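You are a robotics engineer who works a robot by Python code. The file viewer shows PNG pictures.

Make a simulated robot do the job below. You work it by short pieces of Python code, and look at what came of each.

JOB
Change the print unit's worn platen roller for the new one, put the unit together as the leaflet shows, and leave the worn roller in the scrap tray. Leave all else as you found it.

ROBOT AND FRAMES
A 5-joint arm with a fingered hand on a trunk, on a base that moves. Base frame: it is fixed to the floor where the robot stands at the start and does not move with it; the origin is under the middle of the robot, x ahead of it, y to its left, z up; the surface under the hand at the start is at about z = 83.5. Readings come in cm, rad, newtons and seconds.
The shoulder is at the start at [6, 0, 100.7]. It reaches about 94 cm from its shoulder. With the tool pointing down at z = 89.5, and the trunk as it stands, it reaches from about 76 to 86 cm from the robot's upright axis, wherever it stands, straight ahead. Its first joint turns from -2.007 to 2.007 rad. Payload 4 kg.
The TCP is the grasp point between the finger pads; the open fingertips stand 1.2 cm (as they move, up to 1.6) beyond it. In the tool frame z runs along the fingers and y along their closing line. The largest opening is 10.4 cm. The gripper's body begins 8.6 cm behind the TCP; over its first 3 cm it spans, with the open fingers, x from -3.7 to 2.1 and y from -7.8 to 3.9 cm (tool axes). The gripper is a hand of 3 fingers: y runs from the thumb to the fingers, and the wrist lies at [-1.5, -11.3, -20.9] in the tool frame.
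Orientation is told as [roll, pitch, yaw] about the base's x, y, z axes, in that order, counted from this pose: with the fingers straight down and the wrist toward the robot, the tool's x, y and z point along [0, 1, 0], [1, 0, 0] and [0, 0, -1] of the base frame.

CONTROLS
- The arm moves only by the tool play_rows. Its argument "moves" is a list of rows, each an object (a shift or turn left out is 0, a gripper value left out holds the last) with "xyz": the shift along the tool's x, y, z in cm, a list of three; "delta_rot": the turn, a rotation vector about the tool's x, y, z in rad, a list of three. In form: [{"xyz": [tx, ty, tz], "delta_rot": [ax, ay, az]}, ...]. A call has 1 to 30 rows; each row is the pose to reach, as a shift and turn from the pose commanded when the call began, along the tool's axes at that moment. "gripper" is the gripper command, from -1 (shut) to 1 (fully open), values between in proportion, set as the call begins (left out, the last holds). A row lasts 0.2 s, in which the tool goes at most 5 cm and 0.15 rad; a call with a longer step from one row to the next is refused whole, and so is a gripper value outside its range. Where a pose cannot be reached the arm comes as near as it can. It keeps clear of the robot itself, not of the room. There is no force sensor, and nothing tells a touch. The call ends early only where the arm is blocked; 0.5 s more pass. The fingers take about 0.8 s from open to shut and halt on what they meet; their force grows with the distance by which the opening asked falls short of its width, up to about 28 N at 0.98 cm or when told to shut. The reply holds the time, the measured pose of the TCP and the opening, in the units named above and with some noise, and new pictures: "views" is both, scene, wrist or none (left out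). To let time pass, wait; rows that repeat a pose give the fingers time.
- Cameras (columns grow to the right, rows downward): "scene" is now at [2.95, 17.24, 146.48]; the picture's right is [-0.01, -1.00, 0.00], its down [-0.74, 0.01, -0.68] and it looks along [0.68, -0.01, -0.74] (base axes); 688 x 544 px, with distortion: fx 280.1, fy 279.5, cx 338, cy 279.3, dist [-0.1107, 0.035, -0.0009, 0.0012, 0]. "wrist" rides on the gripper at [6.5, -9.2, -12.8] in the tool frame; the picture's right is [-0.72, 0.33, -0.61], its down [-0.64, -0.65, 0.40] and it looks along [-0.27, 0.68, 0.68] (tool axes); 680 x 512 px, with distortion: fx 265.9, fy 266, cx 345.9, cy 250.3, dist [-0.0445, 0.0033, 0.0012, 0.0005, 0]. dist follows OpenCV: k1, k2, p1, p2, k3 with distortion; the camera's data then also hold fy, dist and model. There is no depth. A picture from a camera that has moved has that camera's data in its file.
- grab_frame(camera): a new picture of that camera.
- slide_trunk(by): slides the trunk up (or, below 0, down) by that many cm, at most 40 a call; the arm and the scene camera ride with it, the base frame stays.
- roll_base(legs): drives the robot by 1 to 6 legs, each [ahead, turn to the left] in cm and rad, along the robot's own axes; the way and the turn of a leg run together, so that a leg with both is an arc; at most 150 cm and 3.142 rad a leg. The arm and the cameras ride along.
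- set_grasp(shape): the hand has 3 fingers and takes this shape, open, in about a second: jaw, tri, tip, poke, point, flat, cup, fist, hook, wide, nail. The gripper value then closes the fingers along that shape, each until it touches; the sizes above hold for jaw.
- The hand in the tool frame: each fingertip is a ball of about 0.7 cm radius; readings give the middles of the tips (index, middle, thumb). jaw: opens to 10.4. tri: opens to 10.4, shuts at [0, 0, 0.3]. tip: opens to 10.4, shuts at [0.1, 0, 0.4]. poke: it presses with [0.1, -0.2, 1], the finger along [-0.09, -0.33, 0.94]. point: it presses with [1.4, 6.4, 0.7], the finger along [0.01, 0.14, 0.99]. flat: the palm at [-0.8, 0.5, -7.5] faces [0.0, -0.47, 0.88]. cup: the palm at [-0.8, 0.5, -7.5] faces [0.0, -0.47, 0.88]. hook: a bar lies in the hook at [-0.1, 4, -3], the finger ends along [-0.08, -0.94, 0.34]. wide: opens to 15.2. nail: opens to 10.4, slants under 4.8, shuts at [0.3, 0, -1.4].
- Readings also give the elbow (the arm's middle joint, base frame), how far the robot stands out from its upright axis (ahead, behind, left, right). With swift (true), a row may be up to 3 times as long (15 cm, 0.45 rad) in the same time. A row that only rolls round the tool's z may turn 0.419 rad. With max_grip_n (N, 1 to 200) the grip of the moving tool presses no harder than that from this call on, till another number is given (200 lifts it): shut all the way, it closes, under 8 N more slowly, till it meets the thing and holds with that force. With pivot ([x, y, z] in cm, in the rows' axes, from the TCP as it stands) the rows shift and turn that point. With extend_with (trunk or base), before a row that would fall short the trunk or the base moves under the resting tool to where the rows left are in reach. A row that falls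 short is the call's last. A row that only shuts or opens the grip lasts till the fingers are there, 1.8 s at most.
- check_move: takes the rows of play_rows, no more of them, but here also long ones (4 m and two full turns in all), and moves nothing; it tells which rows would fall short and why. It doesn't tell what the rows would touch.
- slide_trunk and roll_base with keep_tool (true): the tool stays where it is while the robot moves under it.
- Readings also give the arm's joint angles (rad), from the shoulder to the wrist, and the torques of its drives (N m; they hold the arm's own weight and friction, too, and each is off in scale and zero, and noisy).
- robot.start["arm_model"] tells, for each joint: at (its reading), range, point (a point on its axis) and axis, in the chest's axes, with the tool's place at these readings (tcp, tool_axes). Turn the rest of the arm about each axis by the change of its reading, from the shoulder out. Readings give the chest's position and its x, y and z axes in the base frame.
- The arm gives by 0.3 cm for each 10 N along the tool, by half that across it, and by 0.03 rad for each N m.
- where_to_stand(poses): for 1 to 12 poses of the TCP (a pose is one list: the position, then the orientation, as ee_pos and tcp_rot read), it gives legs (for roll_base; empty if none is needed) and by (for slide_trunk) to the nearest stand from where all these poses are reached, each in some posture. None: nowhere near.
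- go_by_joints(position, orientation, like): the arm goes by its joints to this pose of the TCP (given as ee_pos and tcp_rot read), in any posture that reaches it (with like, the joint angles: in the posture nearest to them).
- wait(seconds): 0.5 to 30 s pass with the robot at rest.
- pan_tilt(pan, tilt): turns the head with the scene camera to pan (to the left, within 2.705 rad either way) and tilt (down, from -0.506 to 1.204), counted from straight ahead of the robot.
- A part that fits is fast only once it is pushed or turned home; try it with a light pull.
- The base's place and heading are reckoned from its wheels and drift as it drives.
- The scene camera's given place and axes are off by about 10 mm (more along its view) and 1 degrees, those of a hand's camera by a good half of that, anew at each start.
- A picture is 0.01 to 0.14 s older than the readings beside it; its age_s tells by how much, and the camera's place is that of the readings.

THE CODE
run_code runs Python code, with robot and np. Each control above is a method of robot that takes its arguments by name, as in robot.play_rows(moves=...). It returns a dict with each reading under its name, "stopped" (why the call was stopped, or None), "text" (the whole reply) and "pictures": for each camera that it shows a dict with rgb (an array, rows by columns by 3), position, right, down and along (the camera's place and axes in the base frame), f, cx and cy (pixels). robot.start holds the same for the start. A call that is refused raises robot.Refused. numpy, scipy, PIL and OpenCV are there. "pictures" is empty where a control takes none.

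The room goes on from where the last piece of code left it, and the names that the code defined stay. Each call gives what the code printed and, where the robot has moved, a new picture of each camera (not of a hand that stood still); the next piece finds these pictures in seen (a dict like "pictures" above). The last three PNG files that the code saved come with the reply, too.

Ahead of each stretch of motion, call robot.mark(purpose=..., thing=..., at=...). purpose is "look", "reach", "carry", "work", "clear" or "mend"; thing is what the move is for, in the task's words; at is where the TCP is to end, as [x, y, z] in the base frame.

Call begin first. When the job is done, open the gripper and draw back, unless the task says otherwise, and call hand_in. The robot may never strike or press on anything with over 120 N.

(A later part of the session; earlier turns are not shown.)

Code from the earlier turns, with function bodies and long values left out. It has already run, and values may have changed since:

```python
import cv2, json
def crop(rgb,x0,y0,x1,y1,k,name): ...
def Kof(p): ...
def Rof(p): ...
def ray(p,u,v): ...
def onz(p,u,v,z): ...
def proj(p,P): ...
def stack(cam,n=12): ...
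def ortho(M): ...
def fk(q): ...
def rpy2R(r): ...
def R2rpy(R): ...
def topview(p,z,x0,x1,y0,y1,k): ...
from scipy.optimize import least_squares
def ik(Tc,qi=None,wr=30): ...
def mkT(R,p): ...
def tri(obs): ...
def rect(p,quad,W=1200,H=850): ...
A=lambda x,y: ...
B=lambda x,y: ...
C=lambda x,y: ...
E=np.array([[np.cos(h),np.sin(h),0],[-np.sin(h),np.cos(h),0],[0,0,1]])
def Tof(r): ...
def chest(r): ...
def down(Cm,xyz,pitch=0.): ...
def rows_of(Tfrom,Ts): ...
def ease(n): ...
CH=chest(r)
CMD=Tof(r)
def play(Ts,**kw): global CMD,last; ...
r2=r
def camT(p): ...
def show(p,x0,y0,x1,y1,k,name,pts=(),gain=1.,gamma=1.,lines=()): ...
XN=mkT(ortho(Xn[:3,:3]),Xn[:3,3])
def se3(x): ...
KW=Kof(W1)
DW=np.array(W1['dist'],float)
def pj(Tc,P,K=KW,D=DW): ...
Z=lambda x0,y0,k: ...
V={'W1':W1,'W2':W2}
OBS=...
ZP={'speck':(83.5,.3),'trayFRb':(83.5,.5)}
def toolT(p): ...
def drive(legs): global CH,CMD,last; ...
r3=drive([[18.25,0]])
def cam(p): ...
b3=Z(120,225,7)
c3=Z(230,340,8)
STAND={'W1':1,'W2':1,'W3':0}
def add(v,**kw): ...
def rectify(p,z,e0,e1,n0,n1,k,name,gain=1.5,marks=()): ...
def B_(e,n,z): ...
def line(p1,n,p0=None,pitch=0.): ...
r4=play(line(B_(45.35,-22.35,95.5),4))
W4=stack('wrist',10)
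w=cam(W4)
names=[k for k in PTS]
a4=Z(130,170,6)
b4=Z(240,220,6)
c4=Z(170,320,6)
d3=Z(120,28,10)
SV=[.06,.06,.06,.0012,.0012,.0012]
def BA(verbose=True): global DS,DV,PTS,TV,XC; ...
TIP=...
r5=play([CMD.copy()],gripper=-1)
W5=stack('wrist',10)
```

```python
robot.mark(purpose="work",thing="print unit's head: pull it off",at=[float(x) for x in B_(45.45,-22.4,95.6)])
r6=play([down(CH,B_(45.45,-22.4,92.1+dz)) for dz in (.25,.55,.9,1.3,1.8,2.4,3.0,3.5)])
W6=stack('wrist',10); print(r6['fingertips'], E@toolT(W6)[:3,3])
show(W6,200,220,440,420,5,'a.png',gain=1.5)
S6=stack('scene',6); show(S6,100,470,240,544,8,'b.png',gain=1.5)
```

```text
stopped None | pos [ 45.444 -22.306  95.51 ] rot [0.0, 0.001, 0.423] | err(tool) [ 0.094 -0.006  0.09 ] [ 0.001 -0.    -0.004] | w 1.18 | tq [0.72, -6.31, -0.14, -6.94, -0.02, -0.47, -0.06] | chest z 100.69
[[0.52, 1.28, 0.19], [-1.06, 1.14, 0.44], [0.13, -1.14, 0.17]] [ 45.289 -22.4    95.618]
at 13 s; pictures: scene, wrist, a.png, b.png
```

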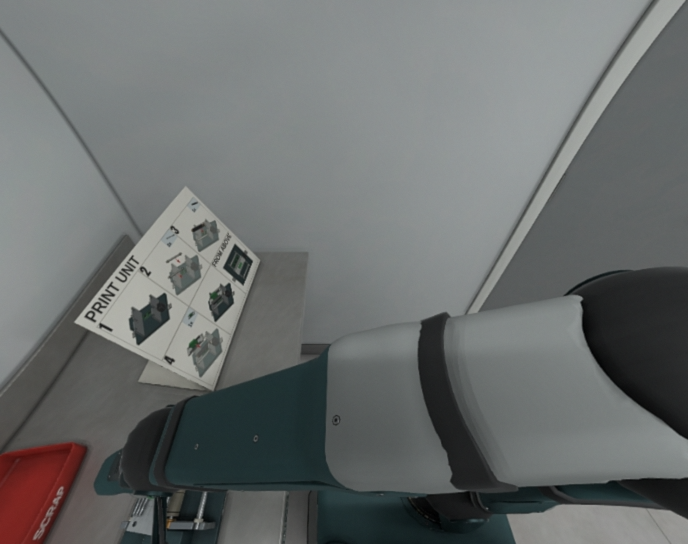

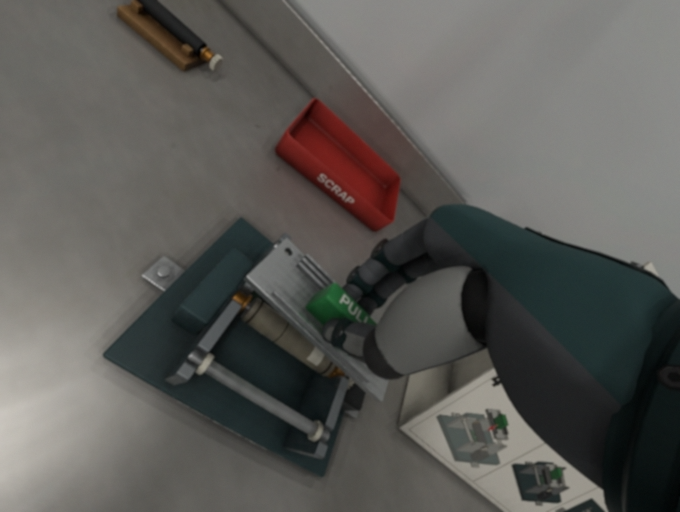

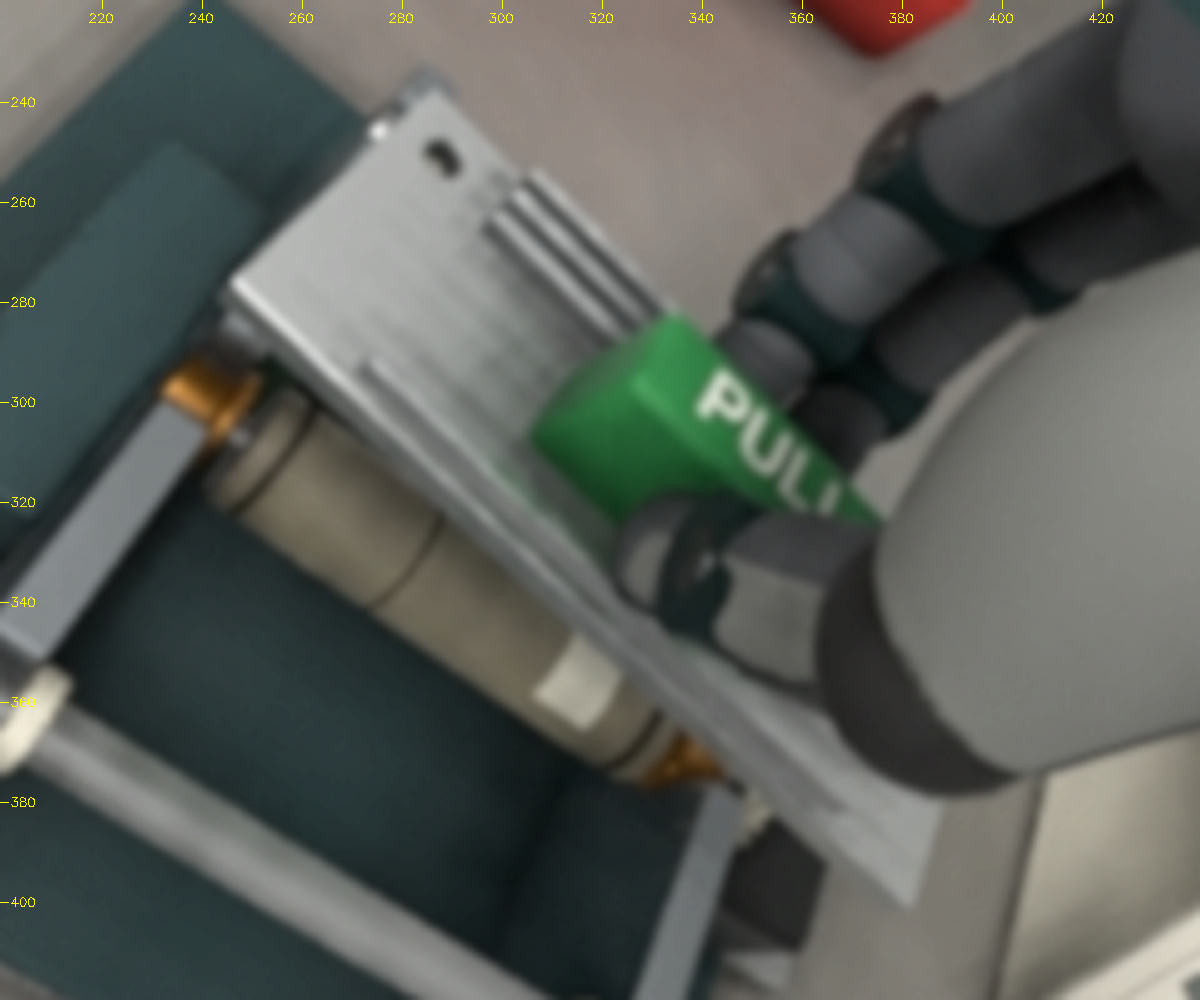

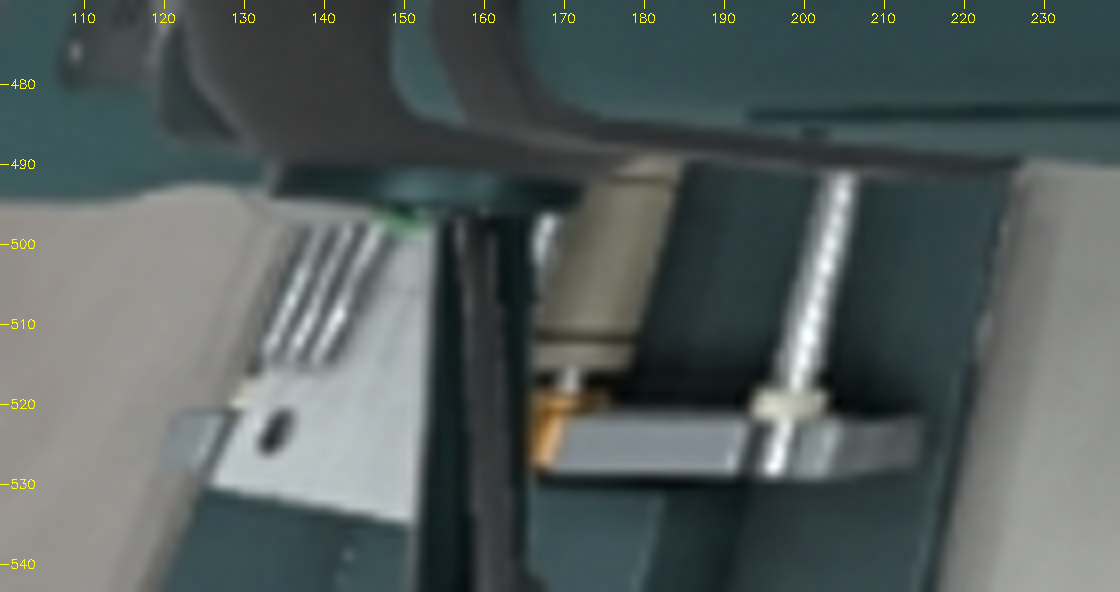

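```python
show(W5,90,190,290,390,5,'a.png',gain=1.5)
show(W5,290,340,420,490,7,'b.png',gain=1.7)
a5=Z(220,220,5); a6=Z(200,220,5)
def ptool(uv,z):
    n=cv2.undistortPointsIter(np.array([[uv]],float),KW,DW,None,None,(3,100,1e-9))[0,0]
    d=XC[:3,:3]@[n[0],n[1],1]; o=XC[:3,3]; return o+d*(z-o[2])/d[2]
f5=dict(FL=a5(107,340),BL=a5(298,97),FR=a5(833,867),hole=a5(315,173),gFL=a5(533,410),gBL=a5(568,327),fin1=a5(408,175),fin3=a5(362,241),fin4=a5(252,408))
f6=dict(FL=a6(229,282),BL=a6(431,86),FR=a6(909,906),hole=a6(441,158),gFL=a6(636,378),gBL=a6(676,312),fin1=a6(533,170),fin3=a6(485,228),fin4=a6(364,366))
zt=dict(FL=1.9,BL=1.9,FR=1.9,hole=1.9,gFL=-.72,gBL=-.72,fin1=1.6,fin3=1.6,fin4=1.6)
P5={k:ptool(f5[k],zt[k]) for k in f5}
for k in P5: print(k,P5[k],ptool(f6[k],zt[k]))
def pnp(P,uv,x0=None,pri=(1,1,1,.3,.3,.3)):
    P=np.array(P);uv=np.array(uv)
    def f(x):
        T=se3(x); return np.r_[((pj(XC,P@T[:3,:3].T+T[:3,3])-uv)/.5).ravel(),x/np.array(pri)]
    R_=least_squares(f,np.zeros(6) if x0 is None else x0); sd=np.sqrt(np.diag(np.linalg.inv(R_.jac.T@R_.jac)))
    print('pose',R_.x,'sd',sd,'res px',np.round(R_.fun[:-6]*.5,1)); return R_.x
x6=pnp([P5[k] for k in f6],[f6[k] for k in f6])
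```

```text
FL [ 6.036 -1.631  1.9  ] [ 6.256 -0.882  1.9  ]
BL [6.058 2.865 1.9  ] [5.794 3.392 1.9  ]
FR [-6.455 -1.565  1.9  ] [-6.188 -2.234  1.9  ]
hole [5.245 2.06  1.9  ] [5.079 2.534 1.9  ]
gFL [ 1.931 -0.445 -0.72 ] [ 2.075 -0.071 -0.72 ]
gBL [ 1.994  0.809 -0.72 ] [ 1.985  1.067 -0.72 ]
fin1 [4.223 2.829 1.6  ] [3.962 3.188 1.6  ]
fin3 [4.245 1.479 1.6  ] [4.081 1.88  1.6  ]
fin4 [ 4.231 -1.368  1.6  ] [ 4.395 -0.838  1.6  ]
pose [ 0.049  0.143  0.09   0.048 -0.001  0.115] sd [0.017 0.031 0.044 0.009 0.006 0.004] res px [ 0.2  0.3  0.3  0.3  0.   0.   0.3  0.1  0.2  0.6  0.1 -0.5 -0.3  0.1
 -0.5 -0.7 -0.2 -0.4]
at 13 s; pictures: a.png, b.png
```

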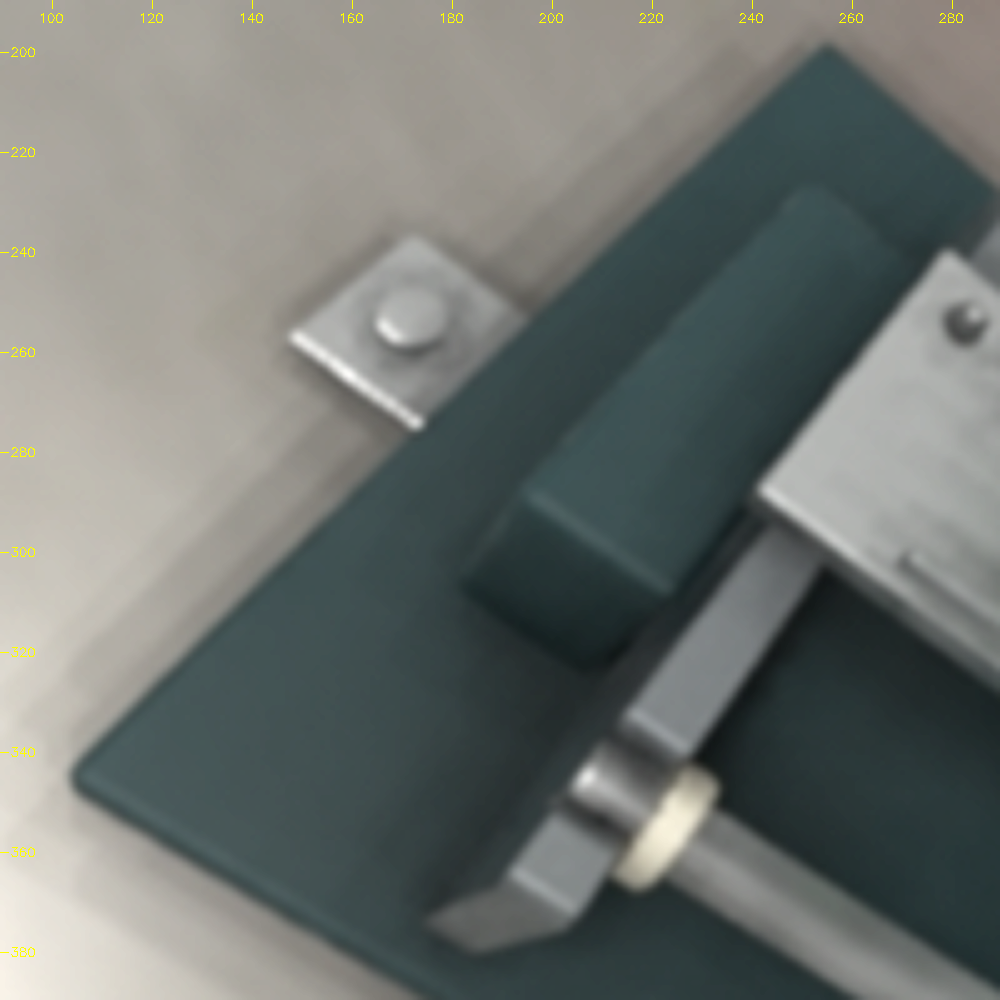

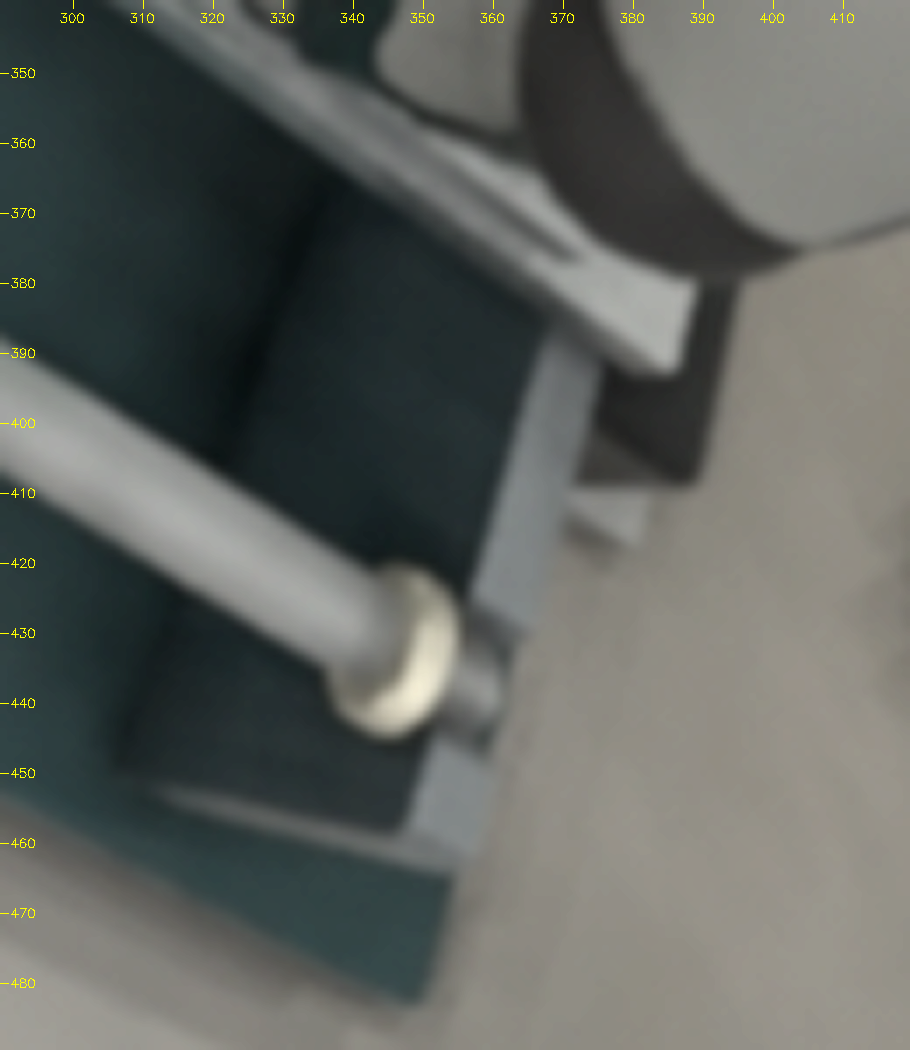

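```python
def curve(pts,vmax=4.0,v0=1.2,v1=.5,acc=1.2,pitch=(0,0),rad=4.):
    """rounded polyline from CMD through pts (base frame), sampled with a speed ramp (cm per row)"""
    P=[CMD[:3,3].copy()]+[np.array(p_,float) for p_ in pts]; D=[P[0]]
    for i in range(1,len(P)-1):
        a,b,c=P[i-1],P[i],P[i+1]; la,lc=np.linalg.norm(a-b),np.linalg.norm(c-b)
        s_=b+(a-b)/la*min(rad,la*(1 if i==1 else .5)); e_=b+(c-b)/lc*min(rad,lc*(1 if i==len(P)-2 else .5))
        D+=[(1-t)**2*s_+2*t*(1-t)*b+t*t*e_ for t in np.linspace(0,1,20)]
    D.append(P[-1]); D=np.array(D); S=np.r_[0,np.cumsum(np.linalg.norm(np.diff(D,axis=0),axis=1)+1e-9)]; L=S[-1]
    ss=[0.]
    while ss[-1]<L:
        x=ss[-1]; ss.append(x+min(vmax,np.sqrt(v0**2+2*acc*x),max(v1,-acc/2+np.sqrt(acc*acc/4+max(0,2*acc*(L-x))*.6))))
    ss=np.array(ss[1:])*L/ss[-1]
    sm=lambda t:3*t*t-2*t**3
    return [down(CH,np.array([np.interp(x,S,D[:,j]) for j in range(3)]),pitch[0]+(pitch[1]-pitch[0])*sm(min(1,x/L/.8))) for x in ss]
w=cam(W4); print('tray front bottom',E@onz(w,276,150,83.5),E@onz(w,378,231,83.5))
HP=(60.7,-22.2)
Ts=curve([B_(HP[0],HP[1],96),B_(HP[0],HP[1],86.6)],pitch=(0,.045),rad=5)+[down(CH,B_(HP[0],HP[1],z),.045) for z in (86.2,85.9)]
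for T in Ts: print(E@T[:3,3])
print(robot.check_move(moves=rows_of(CMD,Ts))['text'])
```

```text
tray front bottom [66.978 -9.026 83.5  ] [ 70.055 -28.525  83.5  ]
[ 46.629 -22.385  95.631]
[ 48.671 -22.358  95.684]
[ 51.668 -22.318  95.763]
[ 55.597 -22.267  95.866]
[ 59.042 -22.222  95.056]
[ 60.54  -22.202  92.606]
[ 60.7   -22.2    90.324]
[ 60.7   -22.2    88.663]
[ 60.7   -22.2    87.605]
[ 60.7   -22.2    87.091]
[ 60.7 -22.2  86.6]
[ 60.7 -22.2  86.2]
[ 60.7 -22.2  85.9]
every row is in reach
fingertips at the last pose, as now bent (base frame): [[65.3, 5.1, 85.7], [65.8, 3.6, 85.5], [63.3, 3.9, 85.6]]
at 13 s; pictures: scene, wrist
```

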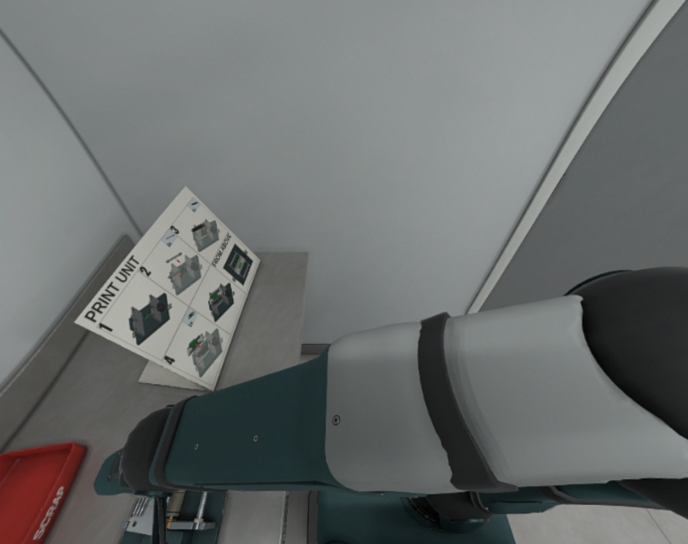

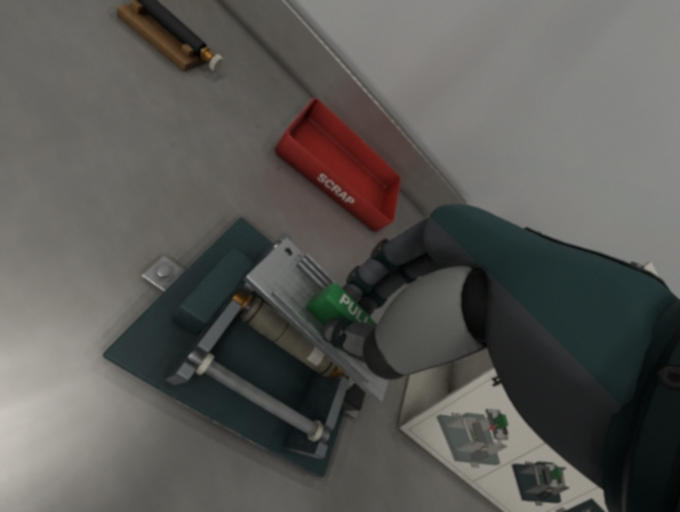

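```python
robot.mark(purpose="carry",thing="print unit's head: set it aside on the table",at=[float(x) for x in Ts[-1][:3,3]])
r7=play(Ts)
W7=stack('wrist',10); print(r7['fingertips'], E@toolT(W7)[:3,3])
show(W7,200,220,440,420,5,'a.png',gain=1.5)
show(W7,0,260,340,512,4,'b.png',gain=1.5)
```

```text
stopped None | pos [ 60.627 -22.122  86.16 ] rot [0.001, -0.043, 0.422] | err(tool) [ 0.079 -0.061 -0.263] [ 0.002  0.001 -0.   ] | w 1.12 | tq [0.1, -9.52, 0.0, -4.95, 0.0, -0.3, 0.01] | chest z 100.7
[[0.8, 1.21, 0.14], [-1.06, 1.14, 0.44], [0.12, -1.08, 0.18]] [ 60.44  -22.318  86.096]
at 16 s; pictures: scene, wrist, a.png, b.png
```

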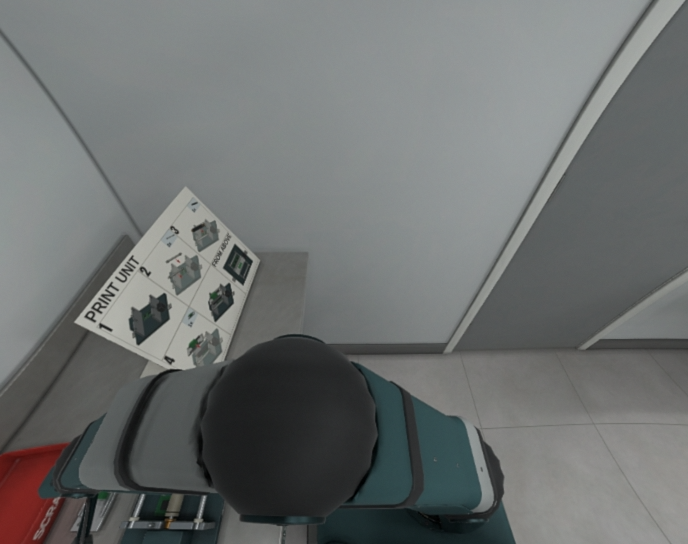

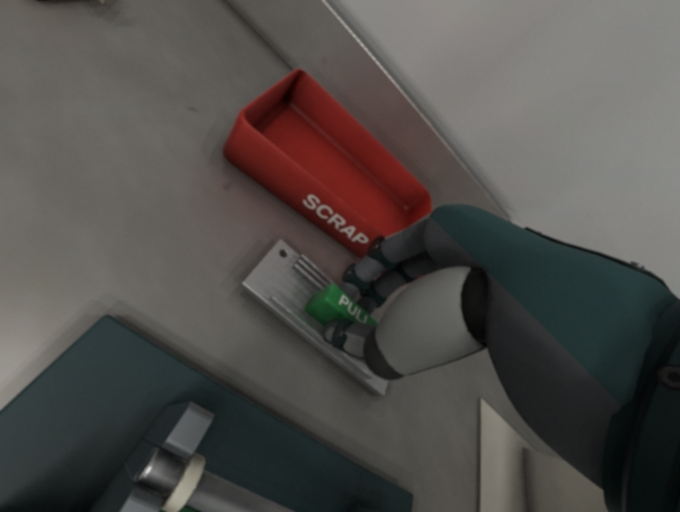

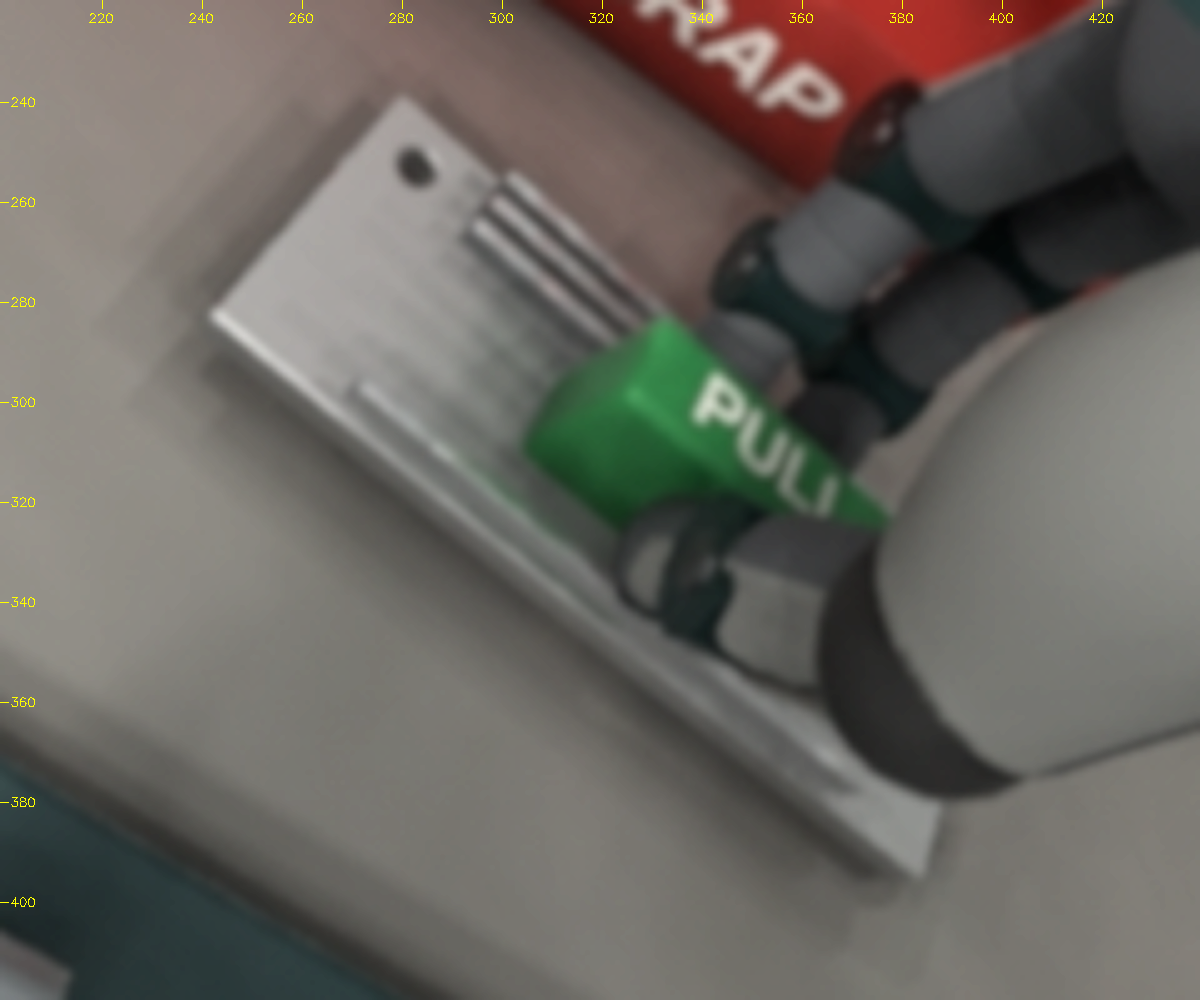

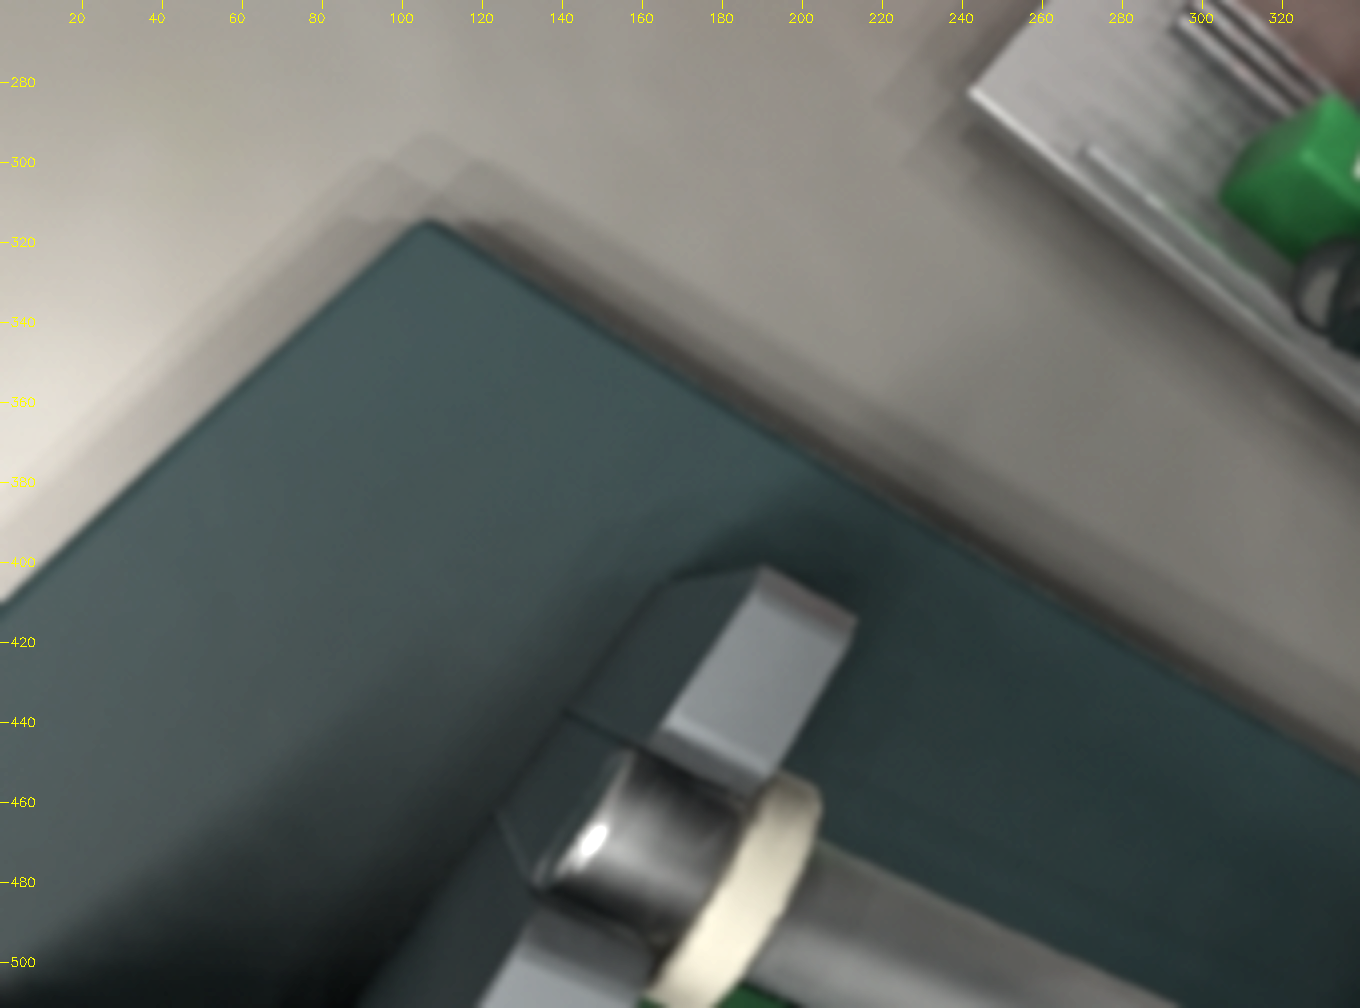

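```python
w=cam(W6); print(E@onz(w,*a6(205,395),89),E@onz(w,*a6(690,762),89))
robot.mark(purpose="clear",thing="print unit's head: let go",at=[float(x) for x in B_(HP[0],HP[1],86.1)])
play([down(CH,B_(HP[0],HP[1],86.1),.045)],gripper=-0.3)
W7b=stack('wrist',6)
Ts=curve([B_(HP[0],HP[1],95),B_(45.3,-22.4,95)],pitch=(.045,0),rad=5,v1=1.)
robot.mark(purpose="reach",thing="worn platen roller",at=[float(x) for x in B_(45.3,-22.4,89)])
r8=play(Ts)
W8=stack('wrist',12); print(r8['fingertips'], E@toolT(W8)[:3,3])
show(W8,200,220,400,420,6,'a.png',gain=1.5)
show(W7b,200,220,440,420,5,'b.png',gain=1.5)
```

```text
[ 45.134 -17.211  89.   ] [ 44.97  -27.364  89.   ]
stopped None | pos [ 60.652 -22.089  86.17 ] rot [-0.001, -0.041, 0.421] | err(tool) [ 0.111 -0.044 -0.072] [ 0.004 -0.001  0.001] | w 1.88 | tq [-0.32, -10.51, -0.04, -5.63, -0.05, -0.49, -0.02] | chest z 100.69
stopped None | pos [ 45.211 -22.389  94.95 ] rot [-0.003, -0.001, 0.422] | err(tool) [ 0.011 -0.089  0.05 ] [-0.001 -0.003 -0.003] | w 3.86 | tq [0.15, -5.78, -0.01, -6.36, -0.08, -0.4, -0.02] | chest z 100.69
[[0.63, 2.48, 0.4], [-1.11, 2.49, 0.44], [0.08, -2.72, 0.31]] [ 45.137 -22.52   94.943]
at 19 s; pictures: scene, wrist, a.png, b.png
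```

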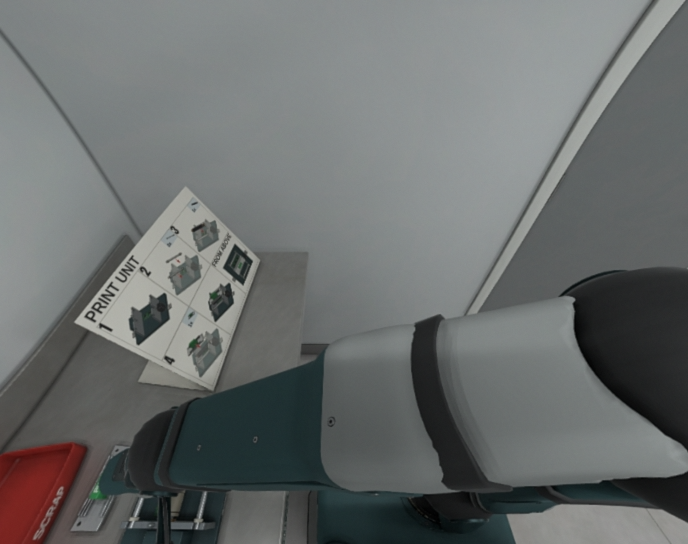

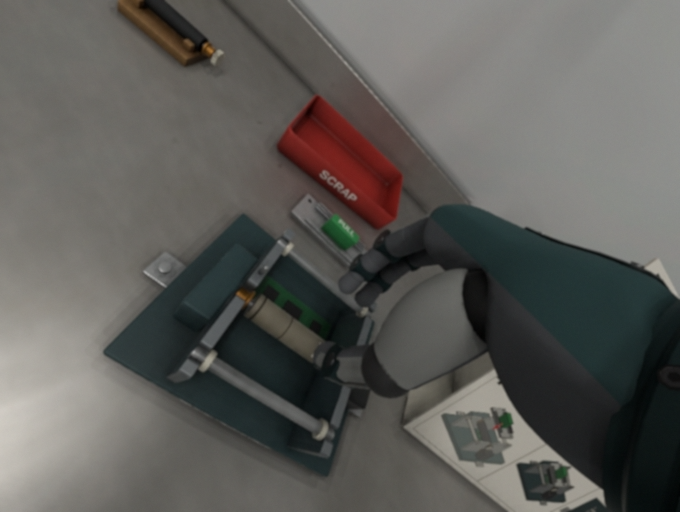

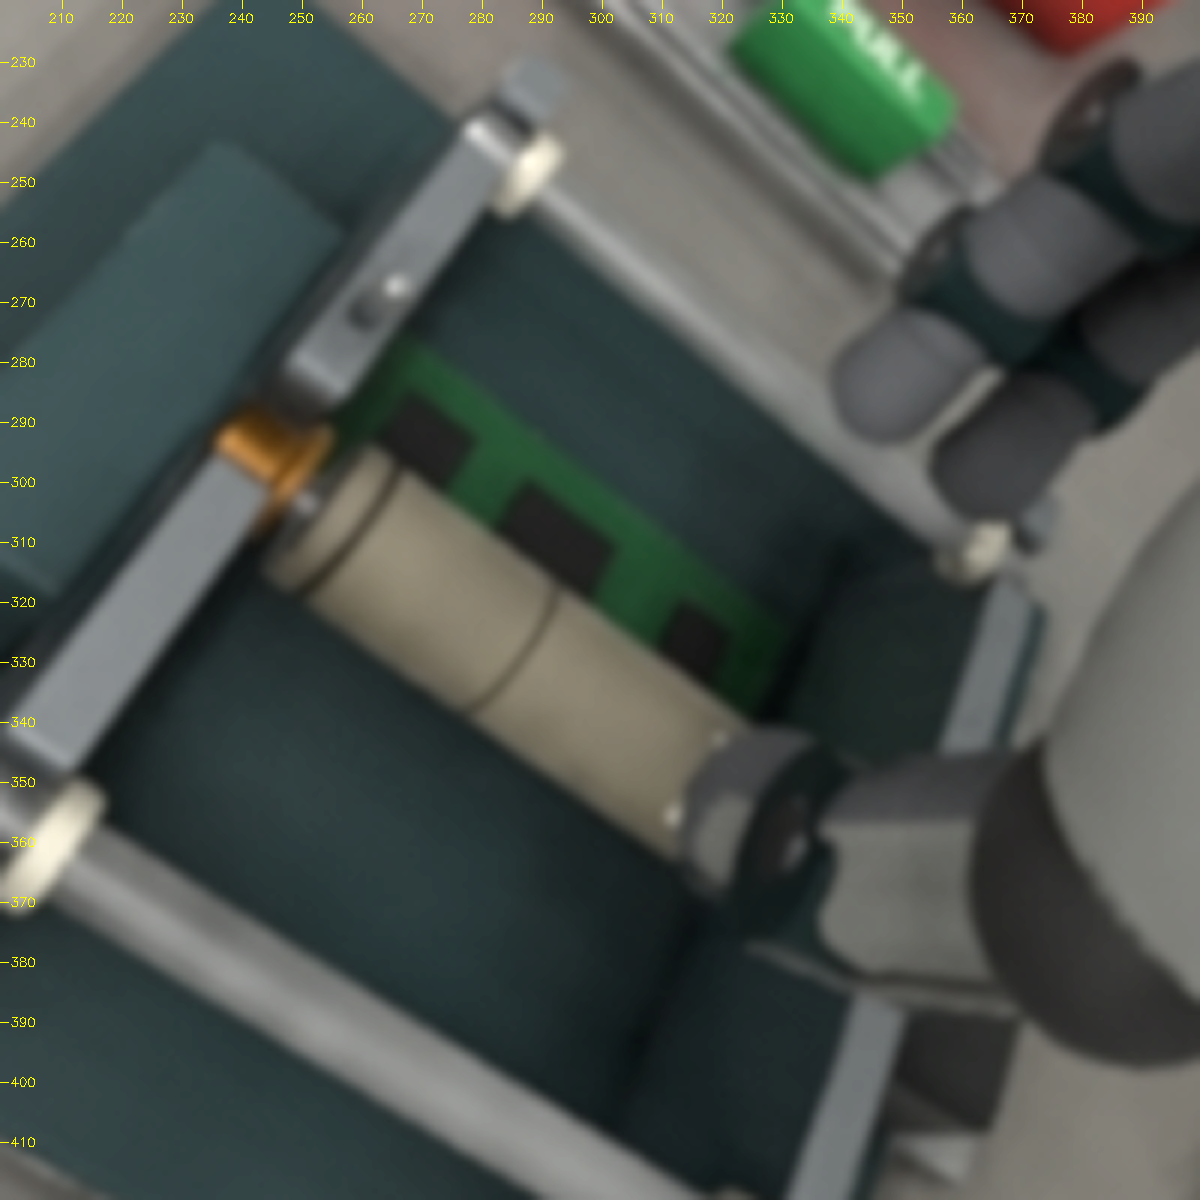

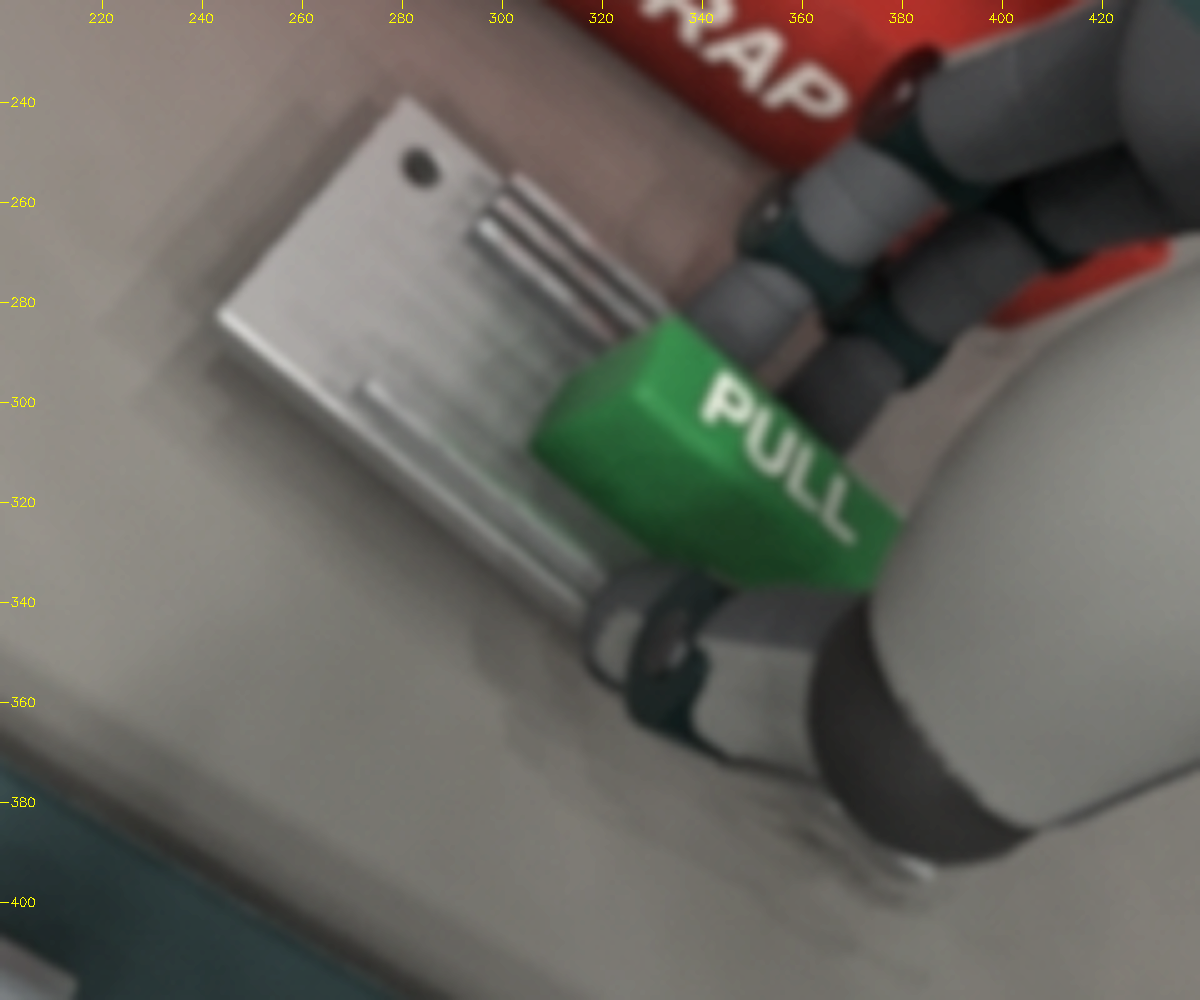

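```python
a5b=Z(90,190,5); b5=Z(290,340,7); b7=Z(0,260,4); a8=Z(200,220,6)
for k,p_ in dict(W5=W5,W7=W7,W8=W8,W6=W6).items(): V[k]=p_; STAND[k]=0
add('W5',bolt=a5b(410,315),tabBL=a5b(413,231),tabFL=a5b(287,337),baseBL=a5b(828,41),baseFL=a5b(64,778),wFL1=a5b(510,877),wFL2=a5b(573,918),wsl1=a5b(622,720),wsl2=a5b(683,760),covF=a5b(670,593),collarFL=a5b(668,828),
    collarFR=b5(395,650),wFR=b5(468,868),plateFL=f5['FL'],plateBL=f5['BL'],plateFR=f5['FR'],holeL=f5['hole'],fin1=f5['fin1'],fin3=f5['fin3'])
add('W7',baseBL=b7(428,215),wBL1=b7(760,580),wBL2=b7(851,637),wbs1=b7(668,720),wbs2=b7(764,778))
add('W8',wBL1=a8(522,52),wBL2=a8(568,86),wbs1=a8(499,90),wbs2=a8(541,123),wsl1=a8(8,730),wsl2=a8(68,772),covF=a8(55,597))
add('W4',wBL1=a4(938,372),wBL2=a4(978,402),wbs1=a4(908,408),wbs2=a4(948,438))
# track the fixed points into W6/W8 from the nearly identical view W4
def gray(p): return cv2.cvtColor(p['rgb'],cv2.COLOR_RGB2GRAY)
def track(k0,k1,names,win=15,thr=2.5):
    out={}
    for n in names:
        if k0 not in OBS[n]: continue
        u0=np.array(OBS[n][k0],np.float32); u1=(pj(toolT(V[k1])@XC,PTS[n])[0]).astype(np.float32)
        r_,st,er=cv2.calcOpticalFlowPyrLK(gray(V[k0]),gray(V[k1]),u0[None,None],u1[None,None].copy(),winSize=(win,win),maxLevel=0,flags=cv2.OPTFLOW_USE_INITIAL_FLOW,criteria=(3,50,.001))
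        if st[0,0] and np.linalg.norm(r_[0,0]-u1)<thr and er[0,0]<8: out[n]=tuple(map(float,r_[0,0]))
    return out
fixed=['bolt','tabBL','tabFL','baseBL','collarFR','collarFL','wFL1','wFL2','wsl1','wsl2','wFR','covF']
t6=track('W4','W6',fixed,thr=4); t8=track('W4','W8',fixed+['collarBL'],thr=4); print(t6.keys(),t8.keys())
add('W6',**t6); add('W8',**t8)
for n in ['plateFL','plateBL','plateFR','holeL','fin1','fin3']: OBS[n].pop('W5')
TIP+=[([0.62,2.5,0.4],a8(886,390),.7),([-1.1,2.55,0.43],a8(984,467),.7)]
BA()
def cam2(k):
    T=TV[k]@XC; q=dict(V[k]); q['position']=T[:3,3]; q['right'],q['down'],q['along']=T[:3,0],T[:3,1],T[:3,2]; return q
```

```text
dict_keys(['bolt', 'tabBL', 'tabFL', 'baseBL', 'collarFR', 'collarFL', 'wFL1', 'wFL2', 'wsl1', 'wsl2', 'wFR', 'covF']) dict_keys(['bolt', 'tabBL', 'tabFL', 'baseBL', 'collarFR', 'collarFL', 'wFL1', 'wFL2', 'wsl1', 'wsl2', 'wFR', 'covF', 'collarBL'])
mount [-0.157 -1.006 -0.073 -0.004  0.001 -0.003] sd [0.058 0.072 0.137 0.003 0.003 0.004] stands [[-0.086  0.324 -0.002]]
dv {'W1': [-0.025, -0.022, 0.027, 0.0, -0.0, 0.0], 'W2': [0.017, 0.029, 0.027, -0.0, 0.001, -0.001], 'W3': [-0.029, -0.023, 0.056, 0.0, 0.0, 0.001], 'W4': [0.035, 0.043, -0.056, -0.0, 0.001, 0.0], 'W5': [-0.077, -0.005, -0.014, 0.0, -0.001, -0.001], 'W7': [0.056, 0.026, 0.034, -0.0, -0.0, 0.0], 'W8': [0.045, -0.012, -0.076, -0.0, 0.0, 0.0], 'W6': [-0.037, -0.03, -0.0, 0.0, -0.001, -0.001]}
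tip [0.6, 2.96, 0.38] [0.084 0.254]
tip [-1.09, 3.08, 0.39] [ 0.269 -0.116]
tip [0.05, -3.15, 0.28] [ 2.147 -0.386]
tip [0.64, 5.85, 0.35] [-0.531  0.015]
tip [-1.09, 5.92, 0.4] [-0.325 -0.679]
tip [0.04, -5.95, 0.19] [-0.552  1.164]
tip [0.62, 2.5, 0.4] [-0.335 -0.518]
tip [-1.1, 2.55, 0.43] [0.389 0.719]
bolt      [ 45.098 -11.269  84.222] [ 0.2 -0.3 -0.  -0.  -0.1  0.1 -0.1 -0.2 -0.1  0.4  0.2 -0.1  0.   0. ]
tabBL     [ 46.319 -10.297  83.948] [ 0.6  0.1 -0.5 -0.  -0.1  0.1 -0.  -0.3 -0.  -0.1 -0.  -0.   0.   0.2]
tabFL     [ 43.946 -10.326  83.868] [-0.6 -0.2  0.   0.7  0.3  0.1  0.  -0.2  0.   0.1  0.1  0.1 -0.  -0.1]
baseBL    [ 54.065 -12.483  84.641] [ 0.1 -0.3  0.6 -0.1 -0.1  0.2 -0.2 -0.3 -0.1  0.1  0.1  0.1 -0.3  0.1
 -0.2 -0.1]
baseFL    [ 38.218 -12.589  84.227] [-0.3  0.1  0.2  0.1 -0.3 -0.3  0.2  0.2]
plateFL   [ 43.386 -16.278  90.267] [ 0.1  0.2 -0.   0.   0.1 -0.3 -0.1  0.1]
plateFR   [ 43.48  -28.634  90.38 ] [ 0.1 -0.1 -0.1  0.1]
plateBR   [ 47.947 -28.694  90.27 ] [-0.1  0.4  0.1 -0.   0.1 -0.2]
holeR     [ 47.021 -27.726  90.433] [ 0.5  0.1 -0.2 -0.  -0.1 -0.1]
collarFR  [ 40.255 -27.224  89.202] [-0.4 -0.1 -0.1 -0.4 -0.4 -0.4  0.2  0.3  0.1  0.   0.4 -0.3 -0.2  0.7]
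collarFL  [ 40.14  -17.843  89.475] [-0.  -0.5 -0.1  0.2  0.1 -0.   0.2 -0.  -0.  -0.2  0.   0.  -0.2  0.4]
pull      [ 45.246 -22.406  92.908] [ 0.3 -0.1  0.  -0.2 -0.  -0.1 -0.2  0.2]
gear      [68.741  3.321 86.167] [ 0.2  0.2  0.  -0.3 -0.2 -0. ]
bushL     [67.595 14.884 86.28 ] [-0.2 -0.   0.1  0.1  0.1 -0. ]
chockR    [67.205  6.176 85.761] [ 0.  -0.2 -0.1  0.1 -0.   0.1]
chockL    [66.511 12.819 85.914] [-0.2  0.4  0.2 -0.1  0.2 -0.3]
trayBL    [78.351 -7.341 87.791] [ 0.1 -0.1 -0.1  0.1]
speck     [ 64.726 -11.07   83.654] [ 0.   0.1 -0.  -0.1]
holeL     [ 47.118 -17.103  90.128] [ 0.1 -0.1 -0.   0.3 -0.  -0.1]
plateBL   [ 47.791 -16.22   90.378] [ 0.3  0.2  0.   0.  -0.2 -0.2]
collarBL  [ 50.65  -17.726  89.445] [-0.2 -0.  -0.2  0.2 -0.  -0.   0.3 -0. ]
collarBR  [ 50.922 -27.134  89.16 ] [-0.   0.1 -0.  -0.   0.  -0. ]
wFL1      [ 38.848 -16.759  90.193] [ 0.  -0.   0.  -0.  -0.   0.2 -0.2 -0.   0.2 -0.2]
wFL2      [ 38.888 -17.517  89.895] [-0.2 -0.  -0.  -0.  -0.   0.2  0.   0.1  0.1 -0.3]
wsl1      [ 40.919 -16.817  88.941] [ 0.2  0.  -0.   0.1 -0.1 -0.2  0.   0.1 -0.   0. ]
wsl2      [ 40.791 -17.54   89.499] [ 0.5  0.3  0.  -0.   0.  -0.5 -0.2  0.1 -0.1  0.1]
fin1      [ 48.252 -18.222  89.936] [-0.  -0.1  0.   0.1]
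fin3      [ 46.591 -18.084  90.594] [ 0.1  0.2 -0.1 -0.2]
wFR       [ 38.99  -28.432  89.531] [-0.3  0.5  0.  -0.   0.1  0.   0.  -0.   0.  -0.3]
covF      [ 42.177 -16.325  89.454] [-0.1  0.4  0.2 -0.1 -0.1 -0.2 -0.   0.   0.   0. ]
wBL1      [ 52.294 -16.647  89.492] [-0.1 -0.1  0.9  0.2 -0.1  0.1]
wBL2      [ 52.256 -17.402  89.605] [ 0.   0.   0.  -0.3 -0.1  0.2]
wbs1      [ 51.393 -16.66   89.51 ] [-0.1 -0.   0.  -0.1  0.2  0.2]
wbs2      [ 51.355 -17.386  89.615] [ 0.1  0.  -0.3 -0.4  0.1  0.3]
at 19 s; pictures: none, as the robot has not moved
```

```python
rectify(cam2('W8'),89.6,37,54,-31,-14,65,'a.png',gain=1.7);
rectify(cam2('W6'),89.6,37,54,-31,-14,65,'b.png',gain=1.7);
show(W8,225,255,290,330,15,'c.png',gain=1.7)
```

```text
at 19 s; pictures: a.png, b.png, c.png
```

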